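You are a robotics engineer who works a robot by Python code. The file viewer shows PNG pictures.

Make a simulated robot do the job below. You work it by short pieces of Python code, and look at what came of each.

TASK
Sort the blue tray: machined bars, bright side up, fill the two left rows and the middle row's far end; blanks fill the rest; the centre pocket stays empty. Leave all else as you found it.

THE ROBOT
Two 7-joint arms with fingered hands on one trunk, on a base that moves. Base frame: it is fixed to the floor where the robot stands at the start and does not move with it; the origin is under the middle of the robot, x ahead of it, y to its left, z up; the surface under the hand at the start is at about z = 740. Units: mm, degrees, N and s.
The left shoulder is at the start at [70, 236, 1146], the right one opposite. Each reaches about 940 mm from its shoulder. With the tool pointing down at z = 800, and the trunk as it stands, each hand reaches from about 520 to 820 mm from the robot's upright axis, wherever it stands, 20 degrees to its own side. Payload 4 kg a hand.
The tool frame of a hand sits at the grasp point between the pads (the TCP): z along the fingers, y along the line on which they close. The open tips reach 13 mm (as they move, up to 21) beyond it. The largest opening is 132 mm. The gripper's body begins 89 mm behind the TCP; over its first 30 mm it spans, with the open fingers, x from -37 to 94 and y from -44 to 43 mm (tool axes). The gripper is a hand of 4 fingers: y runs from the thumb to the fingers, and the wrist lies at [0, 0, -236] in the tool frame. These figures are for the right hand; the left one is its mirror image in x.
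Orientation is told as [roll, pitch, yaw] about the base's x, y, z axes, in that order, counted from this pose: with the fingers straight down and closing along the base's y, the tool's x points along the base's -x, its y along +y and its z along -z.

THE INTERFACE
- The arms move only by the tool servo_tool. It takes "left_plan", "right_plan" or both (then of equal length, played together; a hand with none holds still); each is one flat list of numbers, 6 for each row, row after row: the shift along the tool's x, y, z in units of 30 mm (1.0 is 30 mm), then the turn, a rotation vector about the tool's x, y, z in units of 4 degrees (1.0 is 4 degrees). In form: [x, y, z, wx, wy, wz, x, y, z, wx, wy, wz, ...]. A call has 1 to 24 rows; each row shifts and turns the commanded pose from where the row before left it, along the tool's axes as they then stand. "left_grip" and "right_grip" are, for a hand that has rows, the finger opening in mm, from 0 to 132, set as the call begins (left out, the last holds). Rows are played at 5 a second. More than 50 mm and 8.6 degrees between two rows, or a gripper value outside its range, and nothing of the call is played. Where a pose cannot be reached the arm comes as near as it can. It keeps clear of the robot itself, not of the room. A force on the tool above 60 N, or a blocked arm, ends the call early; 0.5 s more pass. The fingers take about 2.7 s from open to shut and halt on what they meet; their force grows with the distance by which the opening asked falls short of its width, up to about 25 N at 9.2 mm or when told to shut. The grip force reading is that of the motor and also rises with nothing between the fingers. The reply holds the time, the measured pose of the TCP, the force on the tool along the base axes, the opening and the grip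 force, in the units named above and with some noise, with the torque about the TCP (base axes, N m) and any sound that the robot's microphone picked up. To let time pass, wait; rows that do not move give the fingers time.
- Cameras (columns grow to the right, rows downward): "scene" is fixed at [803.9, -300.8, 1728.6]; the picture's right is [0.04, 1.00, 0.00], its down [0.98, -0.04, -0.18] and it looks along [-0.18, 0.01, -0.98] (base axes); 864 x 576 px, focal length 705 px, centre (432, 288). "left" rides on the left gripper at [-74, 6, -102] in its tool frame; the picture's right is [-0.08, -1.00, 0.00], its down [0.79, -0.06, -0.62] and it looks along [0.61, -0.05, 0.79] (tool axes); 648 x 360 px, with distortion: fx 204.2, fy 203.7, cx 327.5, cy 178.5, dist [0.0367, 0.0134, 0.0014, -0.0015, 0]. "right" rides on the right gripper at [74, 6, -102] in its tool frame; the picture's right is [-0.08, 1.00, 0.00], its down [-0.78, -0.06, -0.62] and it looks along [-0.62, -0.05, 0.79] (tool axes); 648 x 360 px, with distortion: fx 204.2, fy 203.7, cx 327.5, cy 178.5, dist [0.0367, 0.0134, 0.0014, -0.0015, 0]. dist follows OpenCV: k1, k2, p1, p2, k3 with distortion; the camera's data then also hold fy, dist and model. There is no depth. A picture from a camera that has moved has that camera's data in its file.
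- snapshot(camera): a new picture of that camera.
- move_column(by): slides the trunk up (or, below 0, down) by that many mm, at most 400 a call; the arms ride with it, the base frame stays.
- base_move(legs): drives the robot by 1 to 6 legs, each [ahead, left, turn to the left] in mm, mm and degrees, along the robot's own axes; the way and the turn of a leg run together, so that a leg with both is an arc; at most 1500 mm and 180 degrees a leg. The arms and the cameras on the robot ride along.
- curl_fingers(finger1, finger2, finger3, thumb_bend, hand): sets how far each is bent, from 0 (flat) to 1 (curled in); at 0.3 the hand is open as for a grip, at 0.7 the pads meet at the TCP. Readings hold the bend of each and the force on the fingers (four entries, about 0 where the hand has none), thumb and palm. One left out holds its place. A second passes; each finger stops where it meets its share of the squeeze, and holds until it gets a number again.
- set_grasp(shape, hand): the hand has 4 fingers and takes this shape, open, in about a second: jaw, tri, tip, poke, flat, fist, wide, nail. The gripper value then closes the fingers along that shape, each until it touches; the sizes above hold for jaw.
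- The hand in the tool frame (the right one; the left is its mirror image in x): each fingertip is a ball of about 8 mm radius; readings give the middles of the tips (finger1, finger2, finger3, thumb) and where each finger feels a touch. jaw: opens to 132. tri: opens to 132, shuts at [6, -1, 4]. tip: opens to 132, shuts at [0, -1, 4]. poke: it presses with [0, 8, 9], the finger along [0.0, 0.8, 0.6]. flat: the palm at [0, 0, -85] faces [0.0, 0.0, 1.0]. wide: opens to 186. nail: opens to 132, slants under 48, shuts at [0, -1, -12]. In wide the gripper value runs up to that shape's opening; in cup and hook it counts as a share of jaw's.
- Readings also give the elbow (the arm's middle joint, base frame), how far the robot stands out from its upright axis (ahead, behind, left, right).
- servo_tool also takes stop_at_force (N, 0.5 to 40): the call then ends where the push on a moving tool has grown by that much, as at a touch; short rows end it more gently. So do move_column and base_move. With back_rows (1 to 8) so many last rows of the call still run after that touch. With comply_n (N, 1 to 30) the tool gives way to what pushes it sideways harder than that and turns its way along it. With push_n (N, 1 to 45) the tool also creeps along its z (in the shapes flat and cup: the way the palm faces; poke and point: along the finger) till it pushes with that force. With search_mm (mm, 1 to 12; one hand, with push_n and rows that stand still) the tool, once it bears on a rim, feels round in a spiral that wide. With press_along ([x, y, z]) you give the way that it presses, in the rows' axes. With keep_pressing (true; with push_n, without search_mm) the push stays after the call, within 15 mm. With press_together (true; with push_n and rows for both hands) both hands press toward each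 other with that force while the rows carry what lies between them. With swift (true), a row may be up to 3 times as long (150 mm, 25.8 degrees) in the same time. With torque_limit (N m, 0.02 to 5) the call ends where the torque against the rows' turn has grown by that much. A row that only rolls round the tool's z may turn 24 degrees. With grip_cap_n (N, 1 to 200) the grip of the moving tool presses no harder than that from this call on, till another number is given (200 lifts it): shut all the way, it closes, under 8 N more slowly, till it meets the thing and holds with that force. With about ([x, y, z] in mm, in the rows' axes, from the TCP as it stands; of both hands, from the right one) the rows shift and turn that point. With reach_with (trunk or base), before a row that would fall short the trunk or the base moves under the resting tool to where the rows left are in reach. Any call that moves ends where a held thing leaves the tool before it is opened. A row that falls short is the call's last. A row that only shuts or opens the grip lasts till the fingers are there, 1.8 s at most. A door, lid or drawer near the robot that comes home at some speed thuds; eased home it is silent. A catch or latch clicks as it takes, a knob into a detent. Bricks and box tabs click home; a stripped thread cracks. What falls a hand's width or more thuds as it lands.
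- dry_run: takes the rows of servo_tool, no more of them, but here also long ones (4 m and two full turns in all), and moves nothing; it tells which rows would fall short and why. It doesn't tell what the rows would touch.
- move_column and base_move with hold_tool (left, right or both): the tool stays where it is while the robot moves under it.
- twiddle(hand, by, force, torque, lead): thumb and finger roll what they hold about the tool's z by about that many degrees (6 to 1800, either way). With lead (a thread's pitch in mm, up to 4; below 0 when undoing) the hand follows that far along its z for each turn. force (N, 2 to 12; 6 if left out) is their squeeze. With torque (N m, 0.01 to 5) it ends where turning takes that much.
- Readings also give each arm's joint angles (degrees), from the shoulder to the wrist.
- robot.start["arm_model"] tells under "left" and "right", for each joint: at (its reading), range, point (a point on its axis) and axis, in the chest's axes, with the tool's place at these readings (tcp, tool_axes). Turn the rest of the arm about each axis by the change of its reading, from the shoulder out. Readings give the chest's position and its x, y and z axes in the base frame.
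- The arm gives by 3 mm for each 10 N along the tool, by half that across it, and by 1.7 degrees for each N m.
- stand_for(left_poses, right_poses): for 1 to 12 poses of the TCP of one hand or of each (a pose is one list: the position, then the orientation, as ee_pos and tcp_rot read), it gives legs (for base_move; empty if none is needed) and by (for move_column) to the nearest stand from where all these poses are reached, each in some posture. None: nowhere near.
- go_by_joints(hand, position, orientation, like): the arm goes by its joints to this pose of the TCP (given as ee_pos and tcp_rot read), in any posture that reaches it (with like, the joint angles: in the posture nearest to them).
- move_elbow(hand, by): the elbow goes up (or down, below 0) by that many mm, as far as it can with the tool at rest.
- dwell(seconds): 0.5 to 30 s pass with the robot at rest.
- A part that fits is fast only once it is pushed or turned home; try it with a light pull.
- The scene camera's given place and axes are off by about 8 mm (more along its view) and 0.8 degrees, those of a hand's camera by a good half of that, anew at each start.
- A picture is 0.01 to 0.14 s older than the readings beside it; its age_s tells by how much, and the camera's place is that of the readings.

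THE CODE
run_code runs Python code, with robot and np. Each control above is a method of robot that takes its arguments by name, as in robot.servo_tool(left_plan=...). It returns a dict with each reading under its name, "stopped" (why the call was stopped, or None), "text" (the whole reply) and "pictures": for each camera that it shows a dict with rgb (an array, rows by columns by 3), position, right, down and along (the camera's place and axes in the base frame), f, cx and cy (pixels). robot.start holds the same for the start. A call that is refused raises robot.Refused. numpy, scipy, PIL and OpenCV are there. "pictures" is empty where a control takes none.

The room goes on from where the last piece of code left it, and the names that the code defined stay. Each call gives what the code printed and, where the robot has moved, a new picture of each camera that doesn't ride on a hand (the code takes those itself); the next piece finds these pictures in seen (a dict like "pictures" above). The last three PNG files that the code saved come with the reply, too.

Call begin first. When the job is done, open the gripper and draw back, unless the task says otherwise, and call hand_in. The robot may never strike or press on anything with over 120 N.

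Request:
begin()

```text
The code runs in /workdir/runs/start0.
clock: 0.0
left_ee_pos: [483.0, -45.1, 901.1]
left_tcp_rot: [0.1, 0.0, 0.0]
left_contact_force: [0.2, 0.7, 0.5]
left_moment: [0.0, 0.01, -0.03]
left_gripper_width: 131.5
left_gripper_force: 0.1
left_shape: jaw
left_bend: [0.3, 0.3, 0.3, 0.3]
left_finger forces: [0.0, 0.0, 0.1, 0.1, 0.0, 0.0]
left_fingertips: [[-23.0, 73.3, 5.0], [-0.1, 73.8, 4.9], [23.2, 73.8, 5.4], [0.5, -76.0, 4.4]]
left_joint angles: [105.7, 4.6, -97.0, 91.9, -83.7, 15.3, -92.8]
left_elbow: [408.7, 230.5, 1237.1]
right_ee_pos: [436.7, -528.0, 875.8]
right_tcp_rot: [0.0, 0.1, 0.0]
right_contact_force: [0.4, -1.0, 0.1]
right_moment: [0.0, -0.01, 0.0]
right_gripper_width: 131.8
right_gripper_force: 0.0
right_shape: jaw
right_bend: [0.3, 0.3, 0.3, 0.3]
right_finger forces: [0.0, 0.0, 0.1, 0.1, 0.0, 0.0]
right_fingertips: [[23.2, 73.6, 4.9], [0.5, 73.3, 5.9], [-22.6, 73.8, 5.4], [0.6, -75.2, 4.2]]
right_joint angles: [143.8, 75.6, -146.6, 100.3, -84.2, 10.6, 19.1]
right_elbow: [151.7, -566.4, 1213.8]
trunk travel left (down, up): [-625.0, 315.0]
robot x, y, heading: [0.5, 6.1, -0.0]
stands out: [584.0, 288.0, 302.0, 642.0]
chest position: [4.3, -2.4, 1145.6]
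chest axes: [[1.0, 0.0, -0.0033], [0.0, 1.0, 0.0021], [0.0033, -0.0021, 1.0]]
at 0 s; pictures: scene
```

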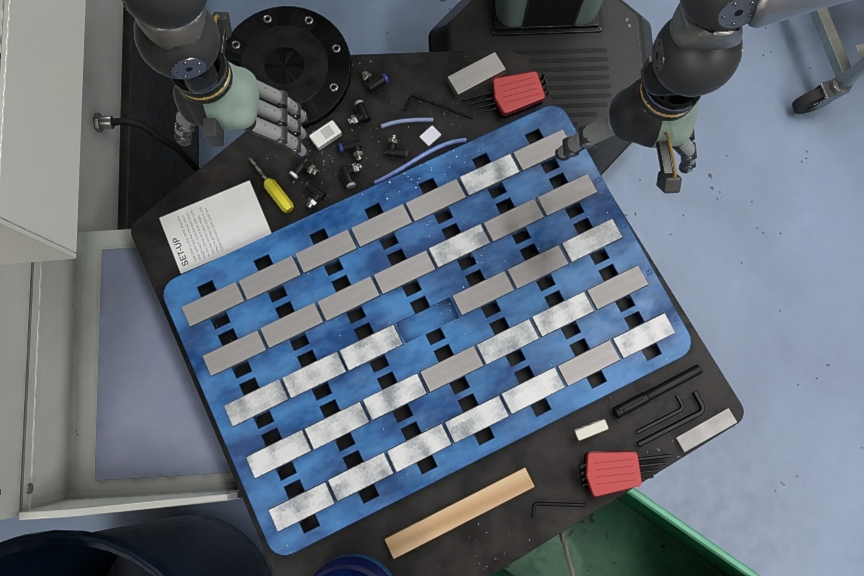

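```python
from PIL import Image
import cv2
print(robot.start.keys())
p=robot.start['pictures']['scene']
print({k:v for k,v in p.items() if k!='rgb'})
im=Image.fromarray(p['rgb'])
im.resize((1728,1152),Image.LANCZOS).save('s0.png')
for c in ['left','right']:
    r=robot.snapshot(camera=c)
    q=r['pictures'][c]
    print({k:v for k,v in q.items() if k!='rgb'})
    Image.fromarray(q['rgb']).resize((1296,720),Image.LANCZOS).save(c+'.png')
print(robot.start['arm_model'])
```

```text
dict_keys(['stopped', 'text', 'clock', 'left_ee_pos', 'left_tcp_rot', 'left_contact_force', 'left_moment', 'left_gripper_width', 'left_gripper_force', 'left_shape', 'left_bend', 'left_finger forces', 'left_fingertips', 'left_joint angles', 'left_elbow', 'right_ee_pos', 'right_tcp_rot', 'right_contact_force', 'right_moment', 'right_gripper_width', 'right_gripper_force', 'right_shape', 'right_bend', 'right_finger forces', 'right_fingertips', 'right_joint angles', 'right_elbow', 'trunk travel left (down, up)', 'robot x, y, heading', 'stands out', 'chest position', 'chest axes', 'pictures', 'arm_model'])
{'position': array([ 803.9, -300.8, 1728.6]), 'right': array([0.0378, 0.9993, 0.    ]), 'down': array([ 0.9838, -0.0372, -0.1756]), 'along': array([-0.1754,  0.0066, -0.9845]), 'f': 705.0, 'cx': 432.0, 'cy': 288.0, 'age_s': 0.031}
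{'position': array([ 556.4,  -40.9, 1002.6]), 'right': array([ 7.79e-02, -9.97e-01,  1.00e-04]), 'down': array([-0.7853, -0.0613,  0.6162]), 'along': array([-0.6143, -0.048 , -0.7876]), 'f': 204.2, 'cx': 327.5, 'cy': 178.5, 'fy': 203.7, 'dist': array([ 0.0367,  0.0134,  0.0014, -0.0015,  0.    ]), 'model': 'radial', 'age_s': 0.047}
{'position': array([ 362.5, -520. ,  977.4]), 'right': array([7.78e-02, 9.97e-01, 9.00e-04]), 'down': array([ 0.7856, -0.0619,  0.6156]), 'along': array([ 0.6137, -0.0472, -0.7881]), 'f': 204.2, 'cx': 327.5, 'cy': 178.5, 'fy': 203.7, 'dist': array([ 0.0367,  0.0134,  0.0014, -0.0015,  0.    ]), 'model': 'radial', 'age_s': 0.029}
{'left': {'at': [105.72, 4.62, -97.01, 91.91, -83.69, 15.35, -92.8], 'range': [[-66.0, 170.0], [-23.0, 147.0], [-147.0, 147.0], [2.0, 144.0], [-84.0, 84.0], [-115.0, 115.0], [-172.0, 172.0]], 'point': [[66.3, 164.7, 0.2], [66.3, 237.9, 0.0], [166.1, 246.4, 28.5], [402.7, 235.0, 91.9], [454.8, -41.3, 71.7], [476.0, -40.5, -3.9], [476.2, -40.7, -58.9]], 'axis': [[0.0, -1.0, 0.0021], [-0.2741, 0.002, 0.9617], [-0.9586, -0.081, -0.273], [0.2626, 0.1196, -0.9575], [-0.9617, -0.048, -0.2698], [-0.0489, 0.9988, -0.0034], [-0.0054, 0.0031, 1.0]], 'slides': [False, False, False, False, False, False, False], 'tcp': [477.2, -41.3, -240.2], 'tool_axes': [[-1.0, 0.0, -0.0054], [0.0, 1.0, -0.0031], [0.0054, -0.0031, -1.0]]}, 'right': {'at': [143.77, 75.57, -146.62, 100.32, -84.16, 10.62, 19.14], 'range': [[-66.0, 170.0], [-23.0, 147.0], [-147.0, 147.0], [2.0, 144.0], [-84.0, 84.0], [-115.0, 115.0], [-172.0, 172.0]], 'point': [[66.2, -159.9, 0.8], [66.2, -233.1, 1.0], [81.5, -334.0, 22.2], [148.2, -565.1, 69.8], [423.5, -507.9, 48.8], [428.6, -521.8, -28.3], [428.9, -522.0, -83.3]], 'axis': [[0.0, -1.0, 0.0021], [0.8086, -0.0012, -0.5883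], [0.1466, -0.968, 0.2035], [0.0308, 0.2101, 0.9772], [0.3212, -0.9279, 0.1893], [0.9447, 0.3279, 0.0038], [0.0053, -0.0036, -1.0]], 'slides': [False, False, False, False, False, False, False], 'tcp': [429.9, -522.7, -264.6], 'tool_axes': [[-1.0, -0.0001, -0.0053], [-0.0001, 1.0, -0.0036], [0.0053, -0.0036, -1.0]]}}
at 0 s; pictures: s0.png, left.png, right.png
```

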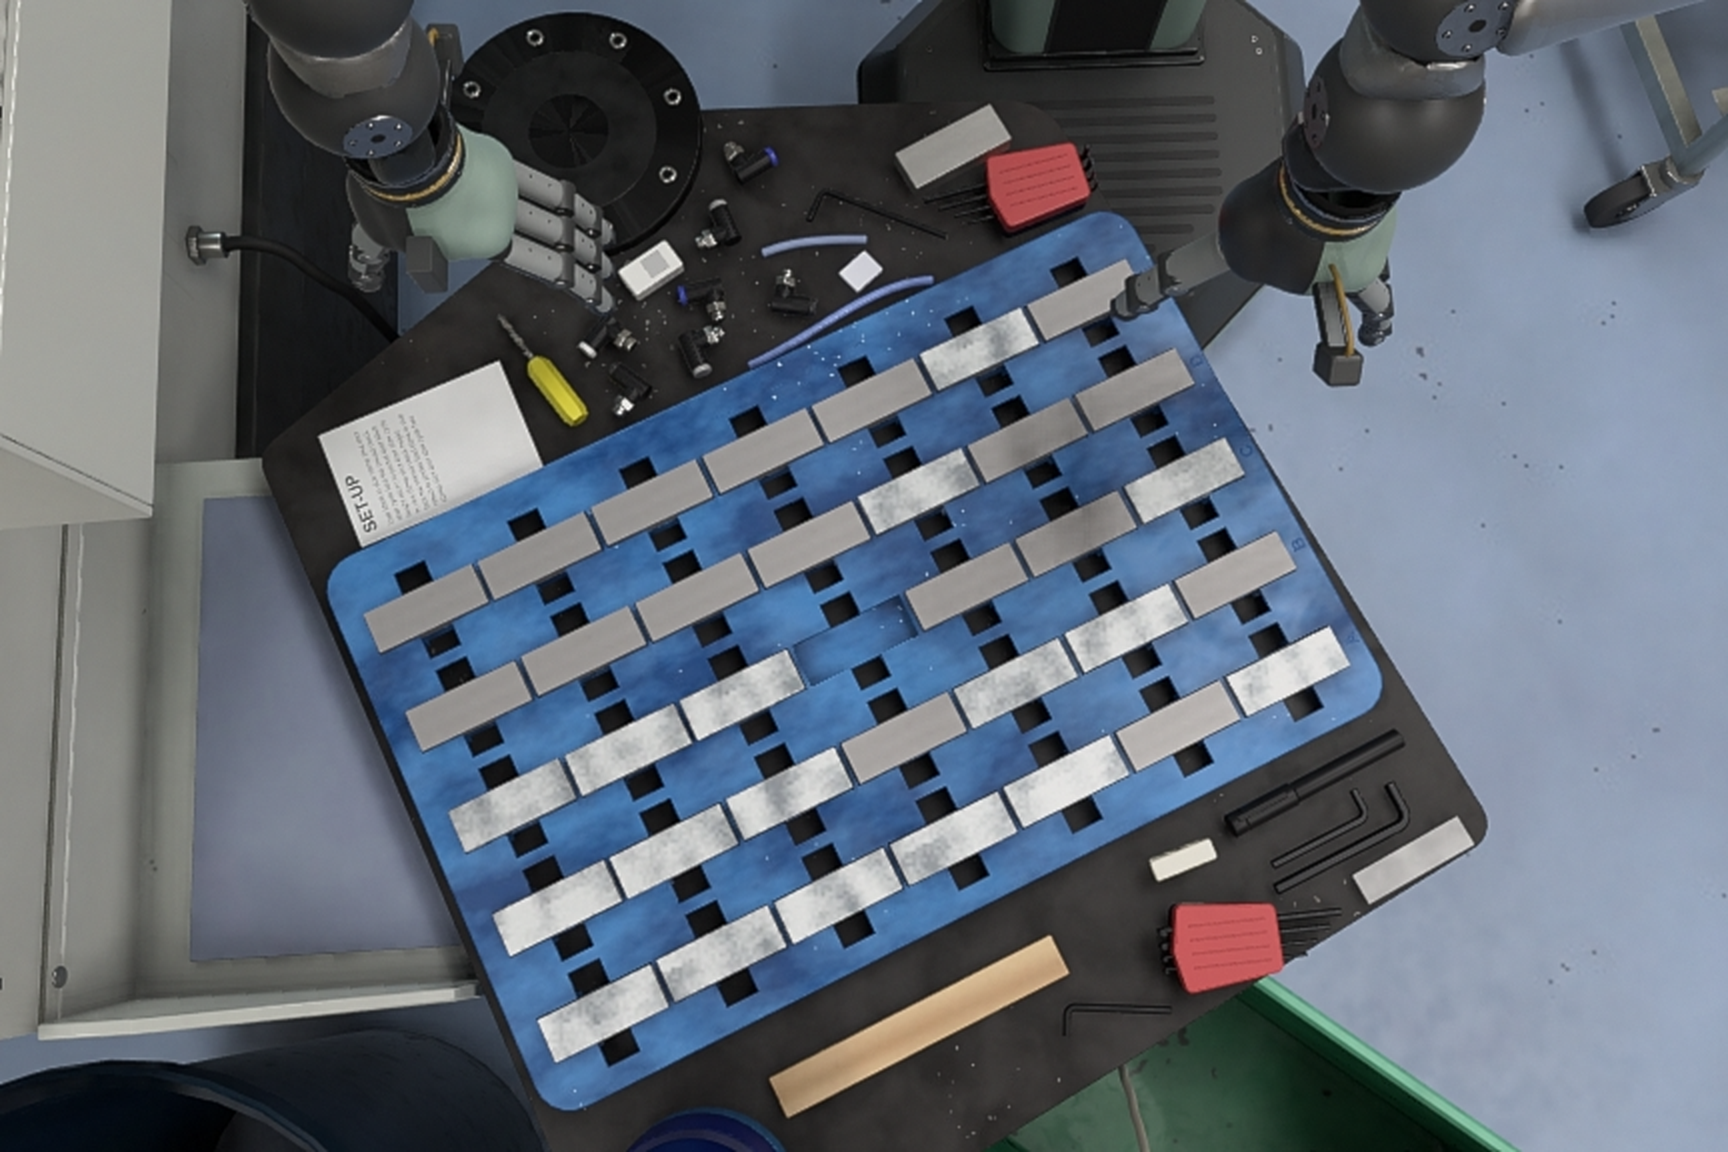

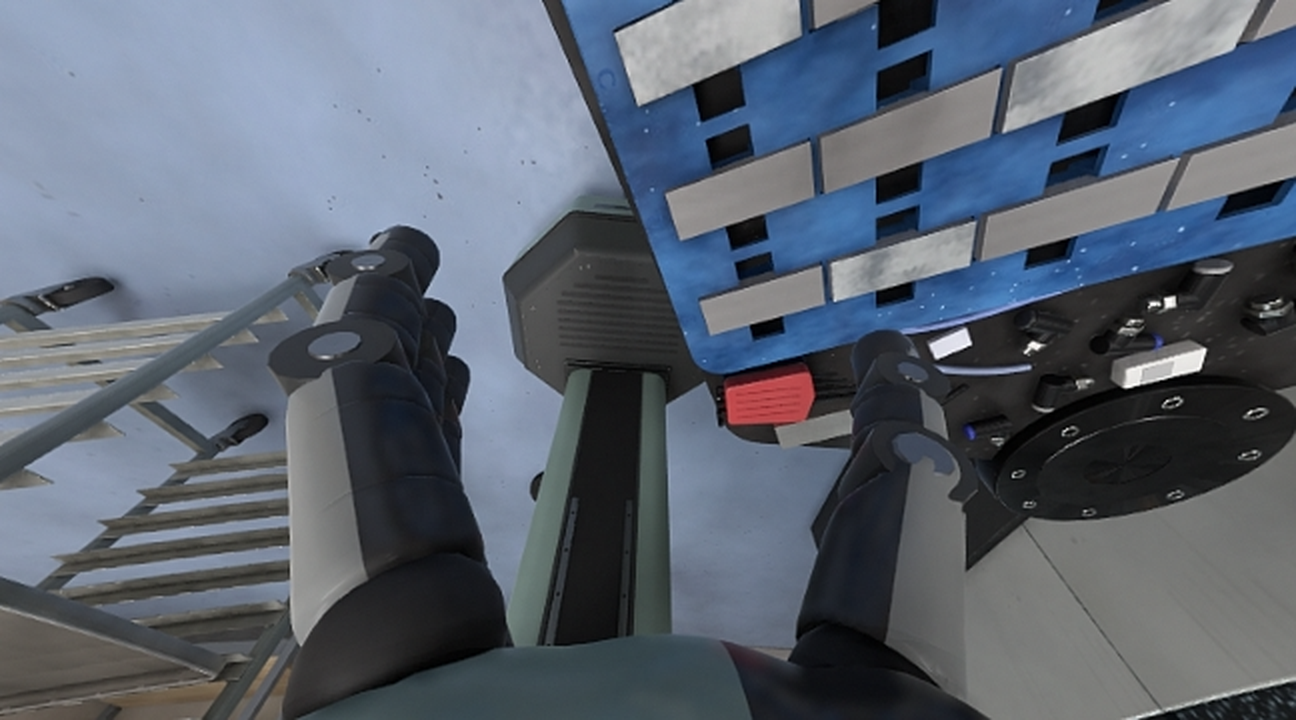

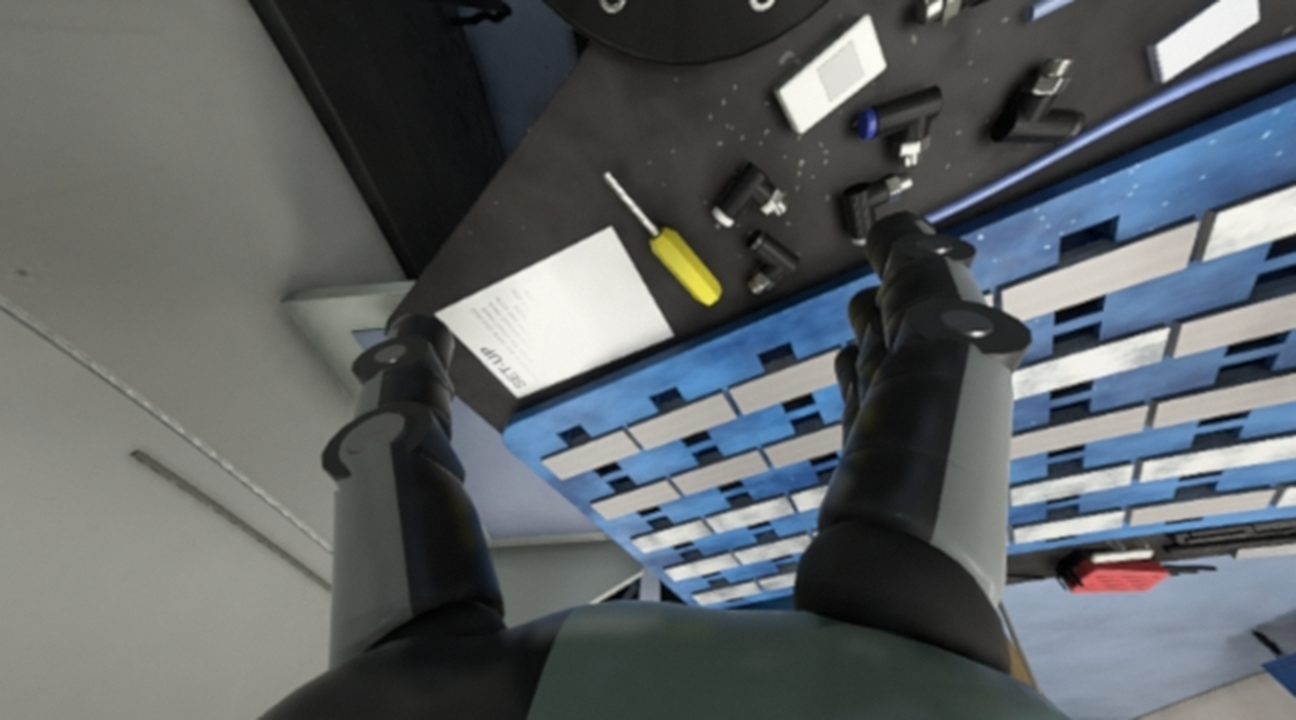

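```python
from scipy.spatial.transform import Rotation as Rot
R0=np.diag([-1.,1,-1])
def RM(rpy): return Rot.from_euler('xyz',rpy,degrees=True).as_matrix()@R0
def RPY(R): return Rot.from_matrix(R@R0.T).as_euler('xyz',degrees=True)
ST={'r':robot.start}
def upd(r):
    if 'left_ee_pos' in r: ST['r']=r
    return r
def pose(h):
    r=ST['r']; return np.array(r[h+'_ee_pos'],float),RM(r[h+'_tcp_rot'])
def rows(p0,Ra,p1,Rb,step=25,astep=6,n=None):
    rv=Rot.from_matrix(Ra.T@Rb).as_rotvec()
    if n is None: n=int(max(1,np.ceil(np.linalg.norm(p1-p0)/step),np.ceil(np.degrees(np.linalg.norm(rv))/astep)))
    out=[];R=Ra.copy();d=(p1-p0)/n;dR=Rot.from_rotvec(rv/n).as_matrix()
    for i in range(n):
        out.append(list(R.T@d/30)+list(np.degrees(rv/n)/4)); R=R@dR
    return out
def flat(rs): return [float(x) for r in rs for x in r]
def show(h,r=None):
    r=r or ST['r']
    print(h,'t',r['clock'],'pos',r[h+'_ee_pos'],'rot',r[h+'_tcp_rot'],'F',r[h+'_contact_force'],'w',r[h+'_gripper_width'],'gf',r[h+'_gripper_force'],'stopped',r['stopped'])
def ray(c,uv):
    uv=np.atleast_2d(np.array(uv,float))
    if 'dist' in c:
        K=np.array([[c['f'],0,c['cx']],[0,c['fy'],c['cy']],[0,0,1]])
        n=cv2.undistortPointsIter(uv.reshape(-1,1,2),K,np.array(c['dist']),None,None,(3,50,1e-9)).reshape(-1,2)
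    else: n=(uv-[c['cx'],c['cy']])/c['f']
    return c['along']+n[:,:1]*c['right']+n[:,1:]*c['down']
def onz(c,uv,z):
    d=ray(c,uv); return c['position']+d*((z-c['position'][2])/d[:,2:])
def proj(c,P):
    P=np.atleast_2d(P)-c['position']
    X=np.stack([P@c['right'],P@c['down'],P@c['along']],1)
    x=X[:,0]/X[:,2];y=X[:,1]/X[:,2]
    if 'dist' in c:
        k1,k2,p1,p2,k3=c['dist'];r2=x*x+y*y;k=1+k1*r2+k2*r2**2+k3*r2**3
        x,y=x*k+2*p1*x*y+p2*(r2+2*x*x),y*k+p1*(r2+2*y*y)+2*p2*x*y
    return np.stack([c['cx']+c['f']*x,c['cy']+c.get('fy',c['f'])*y],1)
S0=robot.start['pictures']['scene']
px={'C4':(428,321),'A6':(588,363),'B7':(618,287),'E6':(489,174),'B4':(451,368),'D5':(458,245),'C7':(592,239)}
P0={k:onz(S0,v,760)[0] for k,v in px.items()}
for k,v in P0.items(): print(k,v.round(1))
for h in ['left','right']:
  for yaw in [-64.5,115.5]:
    try:
        r=robot.stand_for(**{h+'_poses':[[float(v[0]),float(v[1]),z,0,0,yaw] for v in P0.values() for z in [760]]})
        print(h,yaw,r['text'])
    except Exception as e: print(e)
Image.fromarray(S0['rgb'][120:420,380:700]).resize((1600,1500),Image.BICUBIC).save('a.png')
```

```text
C4 [ 677.5 -301.6  760. ]
A6 [743.7 -84.7 760. ]
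B7 [639.7 -34.8 760. ]
E6 [ 468.1 -206.2  760. ]
B4 [ 743.4 -272.5  760. ]
D5 [ 571.1 -255.3  760. ]
C7 [569.6 -65.7 760. ]
left -64.5 legs: [[75.0, 0.0, 0.0], [0.0, 0.0, -60.0]]
by: 0.0
left 115.5 legs: [[75.0, 0.0, 0.0], [0.0, 0.0, -60.0]]
by: 0.0
right -64.5 legs: [[75.0, 0.0, 0.0], [0.0, 0.0, 15.0]]
by: 0.0
right 115.5 legs: [[75.0, 0.0, 0.0], [0.0, 0.0, 15.0]]
by: 0.0
at 0 s; pictures: scene, a.png
```

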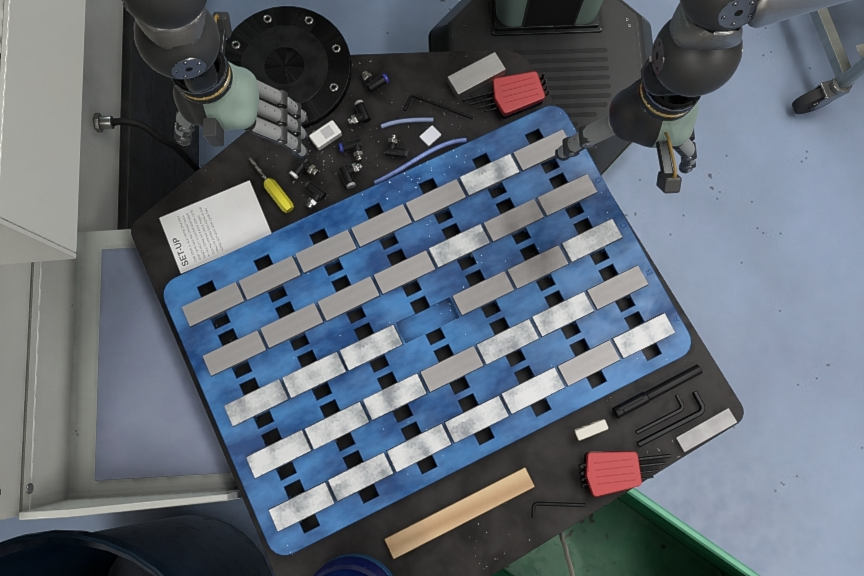

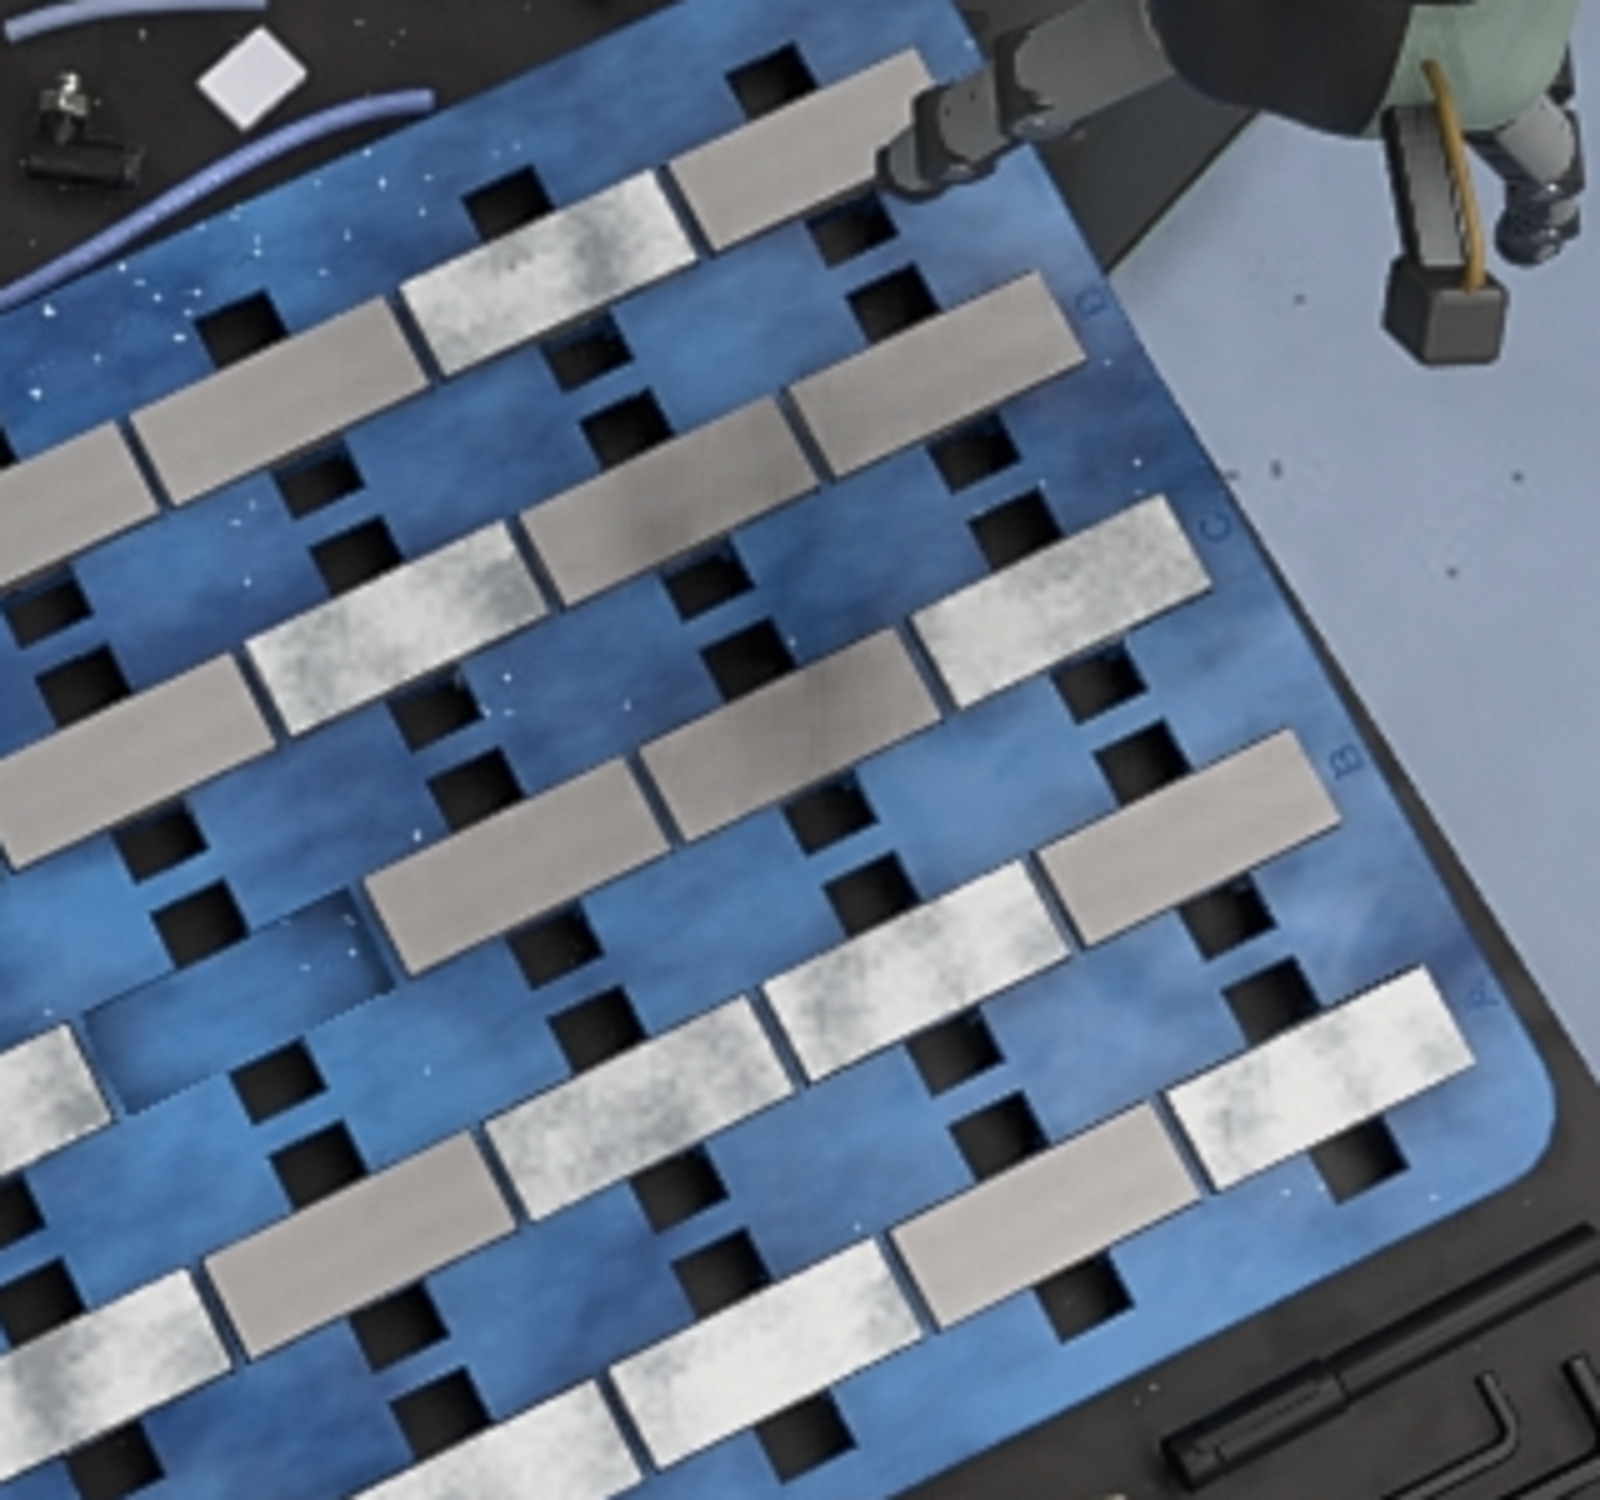

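```python
c=Image.fromarray(S0['rgb'][170:290,150:280]).resize((1170,1080),Image.LANCZOS).rotate(-112,Image.BICUBIC,expand=False); c.save('a.png')
def snap(c,save=None,s=2):
    r=robot.snapshot(camera=c); q=r['pictures'][c]
    if save: Image.fromarray(q['rgb']).resize((q['rgb'].shape[1]*s,q['rgb'].shape[0]*s),Image.LANCZOS).save(save)
    return q
for sh in ['nail','tip']:
    r=upd(robot.set_grasp(shape=sh,hand='left'))
    for w in [60,46,38,30]:
        r=upd(robot.servo_tool(left_plan=[0]*6*4,left_grip=w))
        print(sh,w,r['left_gripper_width'],r['left_fingertips'],r['left_bend'])
        if w==38: snap('left',sh+'.png')
print(r['text'])
```

```text
nail 60 59.5 [[-22.6, 102.2, -12.2], [-0.5, 38.4, -3.2], [22.6, 102.0, -11.5], [0.2, -39.4, -4.3]] [0.02, 0.53, 0.02, 0.42]
nail 46 43.7 [[-23.0, 102.3, -12.5], [0.0, 30.3, -9.9], [22.8, 103.2, -13.3], [-0.1, -32.4, -12.9]] [0.0, 0.6, 0.0, 0.42]
nail 38 36.4 [[-22.7, 97.1, -8.0], [0.0, 27.6, -11.1], [23.4, 98.8, -8.3], [-0.5, -28.1, -12.1]] [0.05, 0.63, 0.05, 0.45]
nail 30 28.8 [[-23.6, 98.0, -9.5], [-0.8, 22.8, -11.4], [23.3, 98.3, -9.0], [-0.1, -25.0, -13.0]] [0.04, 0.66, 0.04, 0.5]
tip 60 59.9 [[-22.6, 102.5, -12.2], [-0.1, 38.3, 5.2], [23.2, 102.4, -11.8], [0.2, -40.3, 3.7]] [0.01, 0.52, 0.01, 0.52]
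tip 46 45.6 [[-22.6, 102.5, -12.2], [1.0, 30.7, 5.6], [23.2, 102.4, -11.8], [0.0, -31.9, 2.4]] [0.01, 0.56, 0.01, 0.56]
tip 38 37.8 [[-23.3, 102.8, -13.1], [0.4, 26.8, 4.5], [23.0, 103.5, -13.1], [-0.6, -28.8, 4.0]] [0.0, 0.58, 0.01, 0.59]
tip 30 30.6 [[-22.2, 98.8, -8.9], [-0.1, 23.3, 5.5], [23.1, 101.4, -11.0], [0.6, -24.2, 2.8]] [0.04, 0.61, 0.02, 0.61]
clock: 15.8
left_ee_pos: [482.9, -44.6, 902.3]
left_tcp_rot: [0.1, 0.0, 0.0]
left_contact_force: [0.0, -0.7, 0.3]
left_mean force: [-0.23, -0.2, -0.18]
left_moment: [0.0, -0.02, 0.03]
left_gripper_width: 30.6
left_gripper_force: 0.0
left_shape: tip
left_bend: [0.04, 0.61, 0.02, 0.61]
left_finger forces: [0.1, 0.1, 0.0, 0.0, 0.0, 0.0]
left_fingertips: [[-22.2, 98.8, -8.9], [-0.1, 23.3, 5.5], [23.1, 101.4, -11.0], [0.6, -24.2, 2.8]]
left_joint angles: [105.8, 4.8, -97.0, 92.1, -83.8, 15.4, -92.7]
left_elbow: [407.7, 231.9, 1238.0]
right_ee_pos: [436.9, -527.8, 875.5]
right_tcp_rot: [0.1, 0.1, 0.0]
right_contact_force: [-0.5, -0.2, -0.3]
right_mean force: [0.07, -0.09, 0.05]
right_moment: [0.0, -0.01, -0.01]
right_gripper_width: 131.8
right_gripper_force: 0.1
right_shape: jaw
right_bend: [0.3, 0.3, 0.3, 0.3]
right_finger forces: [0.0, 0.1, 0.0, 0.0, 0.1, 0.1]
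right_fingertips: [[23.2, 73.6, 4.9], [0.5, 73.3, 5.9], [-22.6, 73.8, 5.4], [0.6, -75.2, 4.2]]
right_joint angles: [143.7, 75.5, -146.6, 100.2, -84.1, 10.7, 19.1]
right_elbow: [151.2, -567.9, 1215.4]
left joints allow a turn about the tool's z of: [110.0, -260.0]
trunk travel left (down, up): [-625.0, 315.0]
robot x, y, heading: [0.5, 6.1, -0.0]
stands out: [583.0, 288.0, 302.0, 642.0]
chest position: [4.4, -2.4, 1145.6]
chest axes: [[1.0, 0.0, -0.0033], [0.0, 1.0, 0.0021], [0.0033, -0.0021, 1.0]]
at 16 s; pictures: scene, a.png, nail.png, tip.png
```

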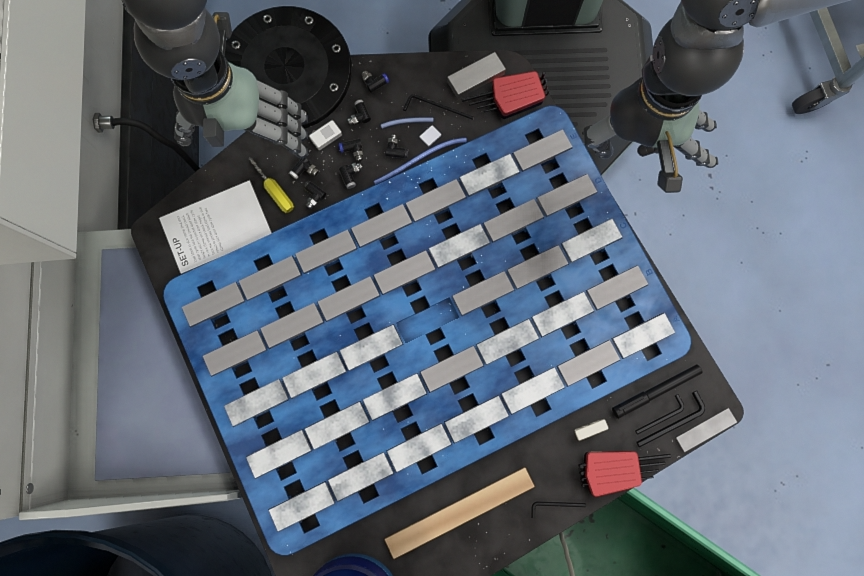

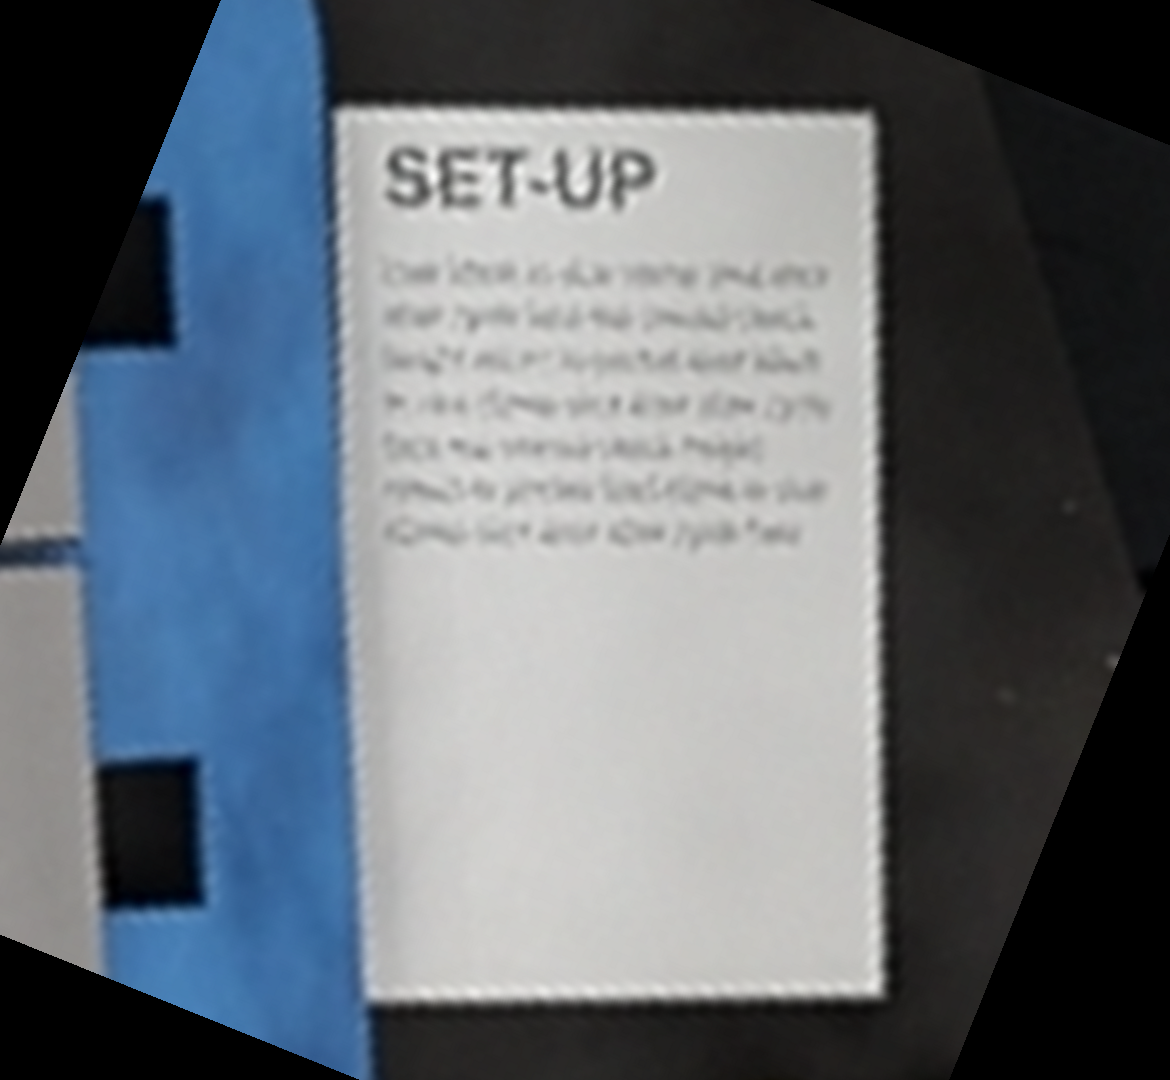

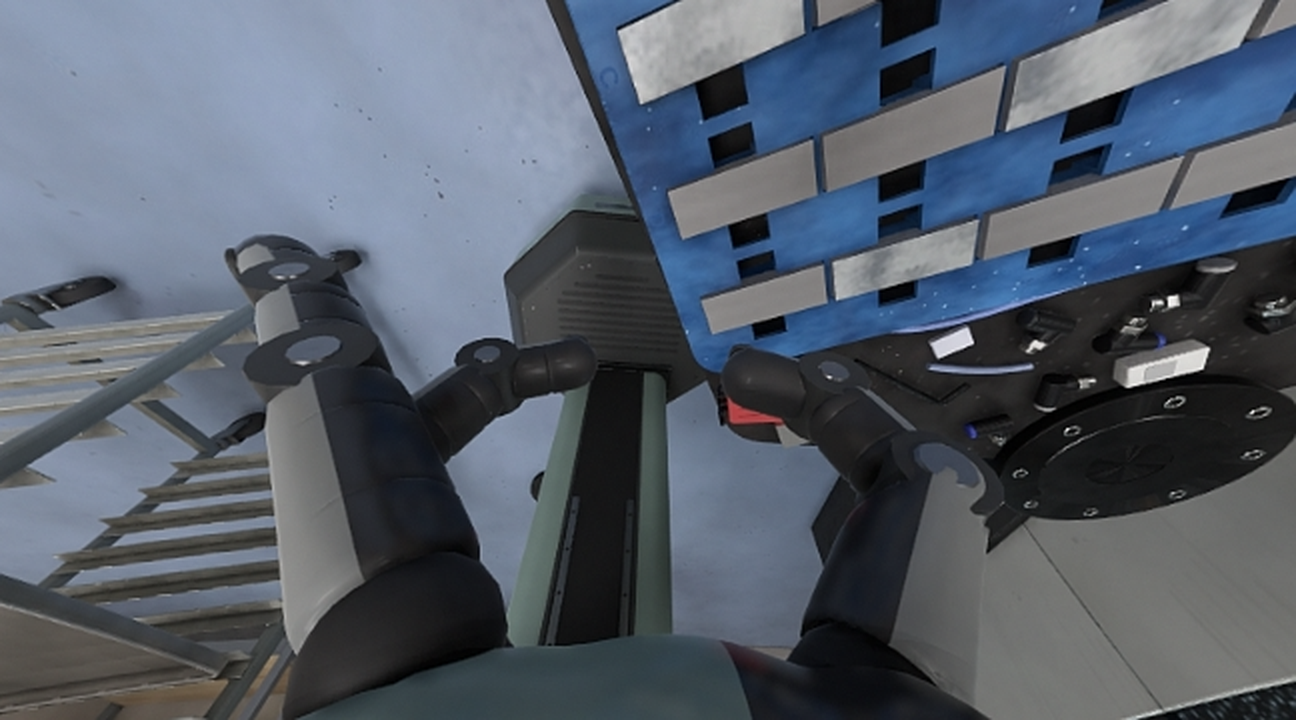

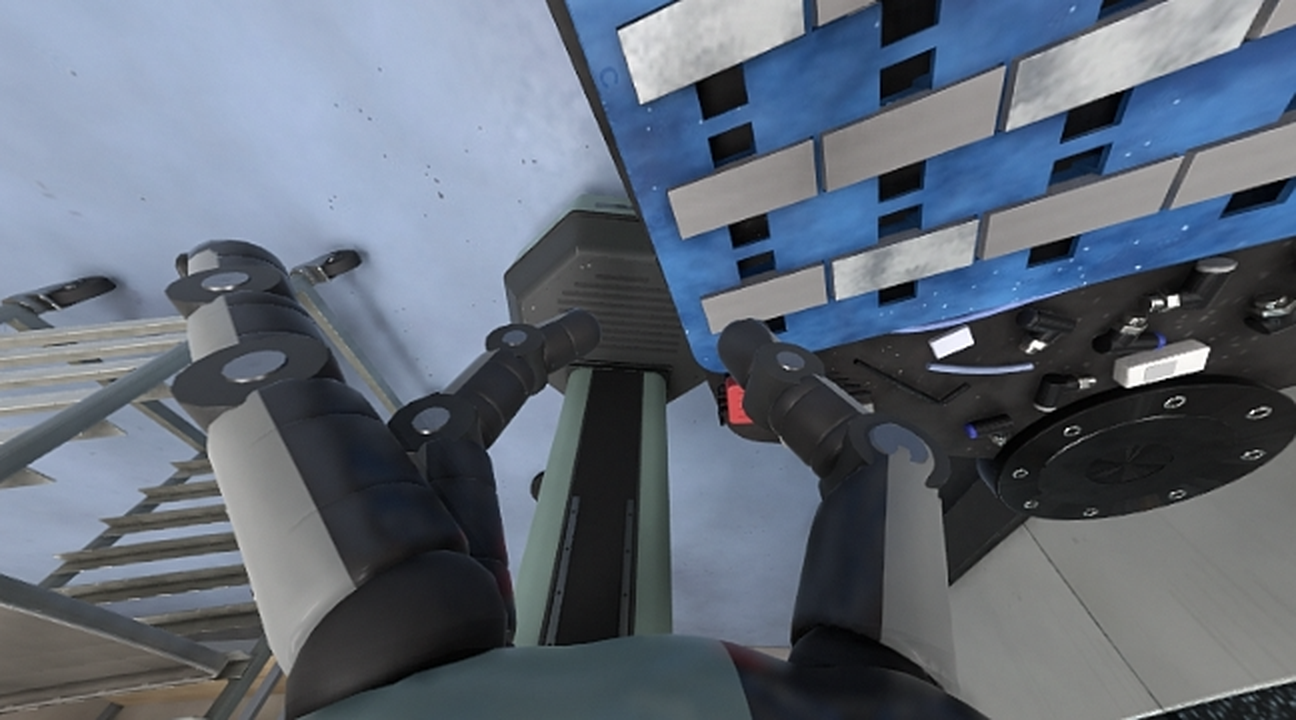

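```python
def plan(h,p,rpy=None,step=25,astep=6,n=None):
    p0,Ra=pose(h); Rb=Ra if rpy is None else RM(rpy)
    return rows(p0,Ra,np.array(p,float),Rb,step,astep,n)
def move(h,p,rpy=None,step=25,astep=6,n=None,grip=None,hold=0,quiet=False,**kw):
    rs=plan(h,p,rpy,step,astep,n)+[[0]*6]*hold
    for i in range(0,len(rs),24):
        a={h+'_plan':flat(rs[i:i+24])}
        if grip is not None: a[h+'_grip']=grip
        r=upd(robot.servo_tool(**a,**kw))
        if r['stopped']: break
    if not quiet or r['stopped']: show(h)
    return r
def dry(h,p,rpy=None):
    rs=plan(h,p,rpy,step=60,astep=15)
    return robot.dry_run(**{h+'_plan':flat(rs)})['text']
print(dry('left',[480,220,910],[0,0,0]))
r=move('left',[480,220,910],[0,0,0])
upd(robot.set_grasp(shape='tip',hand='right'))
print(dry('right',[570,-260,880],[0,0,-64.5]))
r=move('right',[570,-260,880],[0,0,-64.5],grip=40)
print(r['text'])
V=[]
q=snap('right','r.png'); V.append((q,pose('right')))
for k in ['A6','B4','B7','C4','E6']:
    print(k,dry('right',[*P0[k][:2],760],[0,0,-64.5]))
```

```text
every row is in reach
left fingertips at the last pose, as now bent (base frame): [[502.0, 319.0, 919.0], [479.0, 243.0, 905.0], [456.0, 321.0, 921.0], [479.0, 195.0, 907.0]]
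left t 18.5 pos [477.1, 219.2, 908.6] rot [0.0, 0.0, 0.0] F [0.2, -0.4, 0.1] w 30.7 gf 0.0 stopped None
every row is in reach
right fingertips at the last pose, as now bent (base frame): [[647.0, -194.0, 891.0], [635.0, -226.0, 876.0], [667.0, -236.0, 891.0], [499.0, -290.0, 877.0]]
right t 22.2 pos [568.7, -255.5, 877.6] rot [-0.4, -0.1, -64.6] F [0.3, -0.8, -0.1] w 38.3 gf 0.0 stopped None
clock: 22.2
left_ee_pos: [476.4, 221.1, 909.6]
left_tcp_rot: [0.0, 0.0, 0.0]
left_contact_force: [-0.2, 0.1, -0.3]
left_moment: [0.02, 0.02, 0.02]
left_gripper_width: 30.7
left_gripper_force: 0.0
left_shape: tip
left_bend: [0.01, 0.61, 0.02, 0.6]
left_finger forces: [0.0, 0.0, 0.0, 0.0, 0.1, 0.0]
left_fingertips: [[-23.0, 103.3, -12.0], [-0.1, 23.3, 5.5], [23.1, 101.4, -11.0], [0.6, -24.2, 2.8]]
left_joint angles: [123.1, 42.3, -118.6, 116.4, -74.6, 18.9, -109.4]
left_elbow: [309.2, 445.7, 1280.8]
right_ee_pos: [568.7, -255.5, 877.6]
right_tcp_rot: [-0.4, -0.1, -64.6]
right_contact_force: [0.3, -0.8, -0.1]
right_moment: [-0.02, 0.0, 0.01]
right_gripper_width: 38.3
right_gripper_force: 0.0
right_shape: tip
right_bend: [0.03, 0.6, 0.03, 0.58]
right_finger forces: [0.0, 0.0, 0.0, 0.0, 0.1, 0.0]
right_fingertips: [[23.0, 99.9, -10.5], [0.5, 24.7, 5.3], [-22.9, 100.5, -10.2], [-0.3, -29.2, 2.9]]
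right_joint angles: [117.1, 36.4, -124.0, 94.2, -71.5, 20.2, 119.2]
right_elbow: [342.1, -421.2, 1264.0]
right joints allow a turn about the tool's z of: [50.0, -300.0]
trunk travel left (down, up): [-625.0, 315.0]
robot x, y, heading: [0.5, 6.1, -0.0]
stands out: [683.0, 288.0, 528.0, 504.0]
chest position: [3.0, 1.2, 1143.7]
chest axes: [[1.0, -0.0001, -0.0041], [0.0001, 1.0, -0.0004], [0.0041, 0.0004, 1.0]]
A6 right hand would fall short: row 5 (row 5: joint 3 at its end (1 is at the shoulder); short by 39.0 mm and 0.0 degrees; another posture of the arm reaches the last pose; with reach_with the robot looks for a place from which the rows are in reach)
right fingertips at the last pose, as now bent (base frame): [[823.0, -22.0, 776.0], [767.0, -75.0, 760.0], [843.0, -63.0, 776.0], [717.0, -99.0, 762.0]]
B4 right hand would fall short: row 4 (row 4: joint 3 at its end (1 is at the shoulder); short by 19.0 mm and 0.0 degrees; another posture of the arm reaches the last pose; with reach_with the robot looks for a place from which the rows are in reach)
right fingertips at the last pose, as now bent (base frame): [[823.0, -210.0, 775.0], [767.0, -262.0, 759.0], [843.0, -251.0, 775.0], [717.0, -286.0, 761.0]]
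B7 every row is in reach
right fingertips at the last pose, as now bent (base frame): [[719.0, 28.0, 775.0], [662.0, -25.0, 759.0], [739.0, -14.0, 775.0], [613.0, -49.0, 761.0]]
C4 every row is in reach
right fingertips at the last pose, as now bent (base frame): [[758.0, -239.0, 774.0], [701.0, -292.0, 759.0], [777.0, -281.0, 774.0], [651.0, -316.0, 760.0]]
E6 every row is in reach
right fingertips at the last pose, as now bent (base frame): [[548.0, -144.0, 773.0], [491.0, -197.0, 758.0], [568.0, -186.0, 773.0], [442.0, -221.0, 759.0]]
at 22 s; pictures: scene, r.png
```

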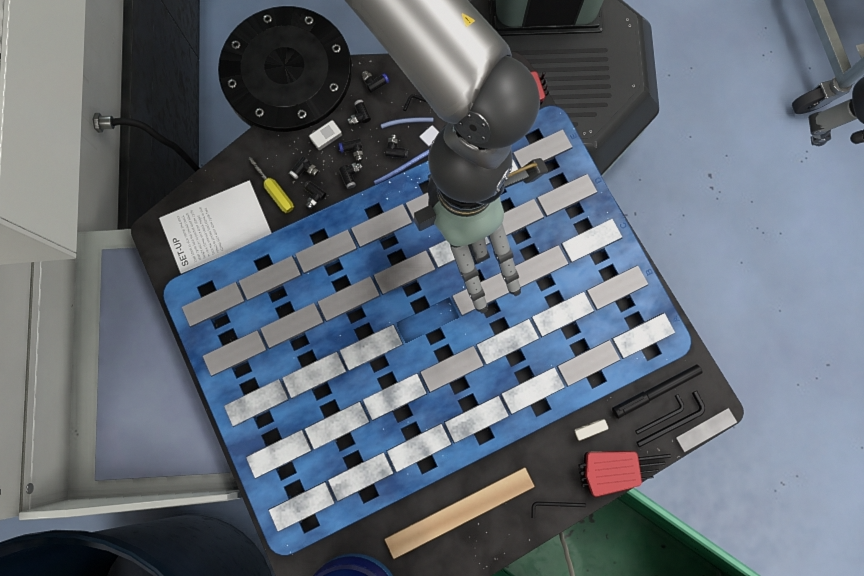

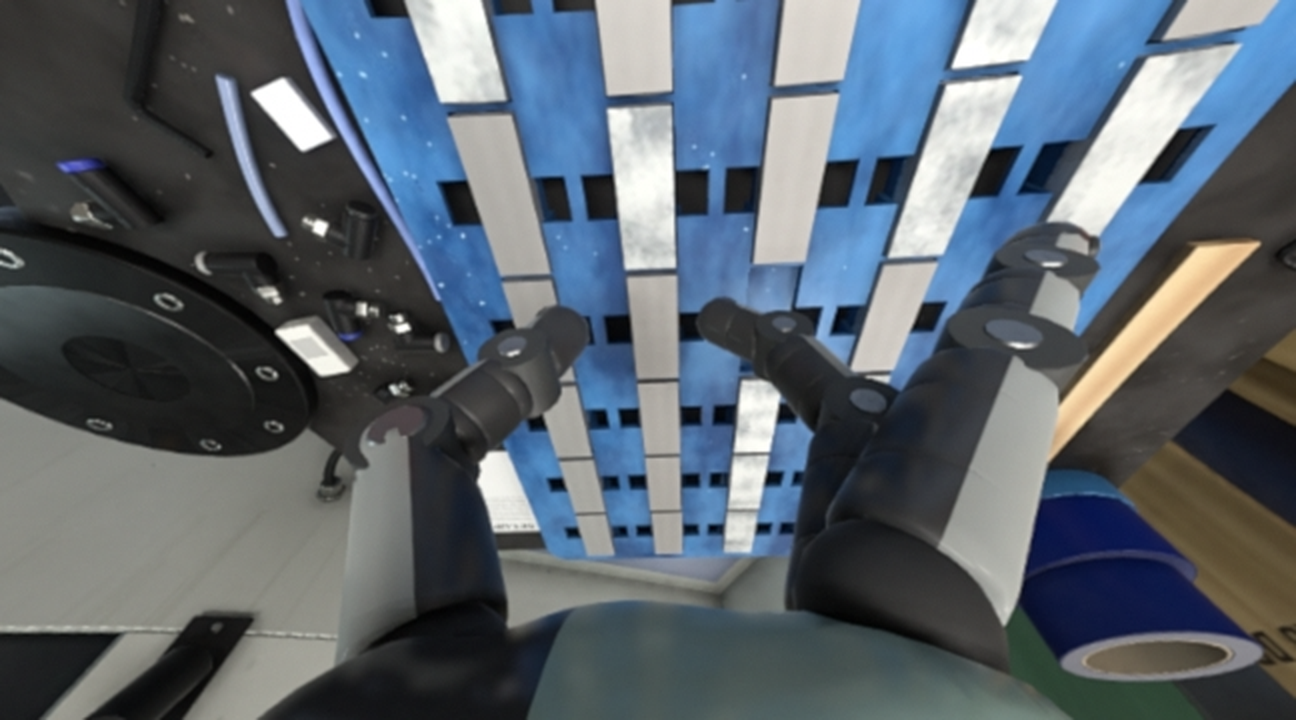

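```python
r=upd(robot.dwell(seconds=1)); show('right'); show('left')
q=snap('left','l.png')
print(dry('left',[560,220,880],[0,0,60]))
r=move('left',[540,220,880],[0,0,60],hold=2)
q=snap('left','l2.png')
```

```text
right t 23.2 pos [569.2, -256.0, 877.6] rot [-0.3, 0.0, -64.4] F [0.8, -0.8, -0.7] w 39.4 gf 0.1 stopped None
left t 23.2 pos [476.2, 220.8, 909.9] rot [0.1, 0.0, 0.0] F [0.2, 0.3, 0.4] w 30.7 gf 0.0 stopped None
every row is in reach
left fingertips at the last pose, as now bent (base frame): [[486.0, 291.0, 892.0], [543.0, 232.0, 875.0], [464.0, 251.0, 891.0], [584.0, 208.0, 877.0]]
left t 26.4 pos [542.4, 219.6, 880.4] rot [-0.1, 0.1, 59.7] F [-0.3, -0.5, -0.5] w 30.7 gf 0.2 stopped None
at 26 s; pictures: scene, l.png, l2.png
```

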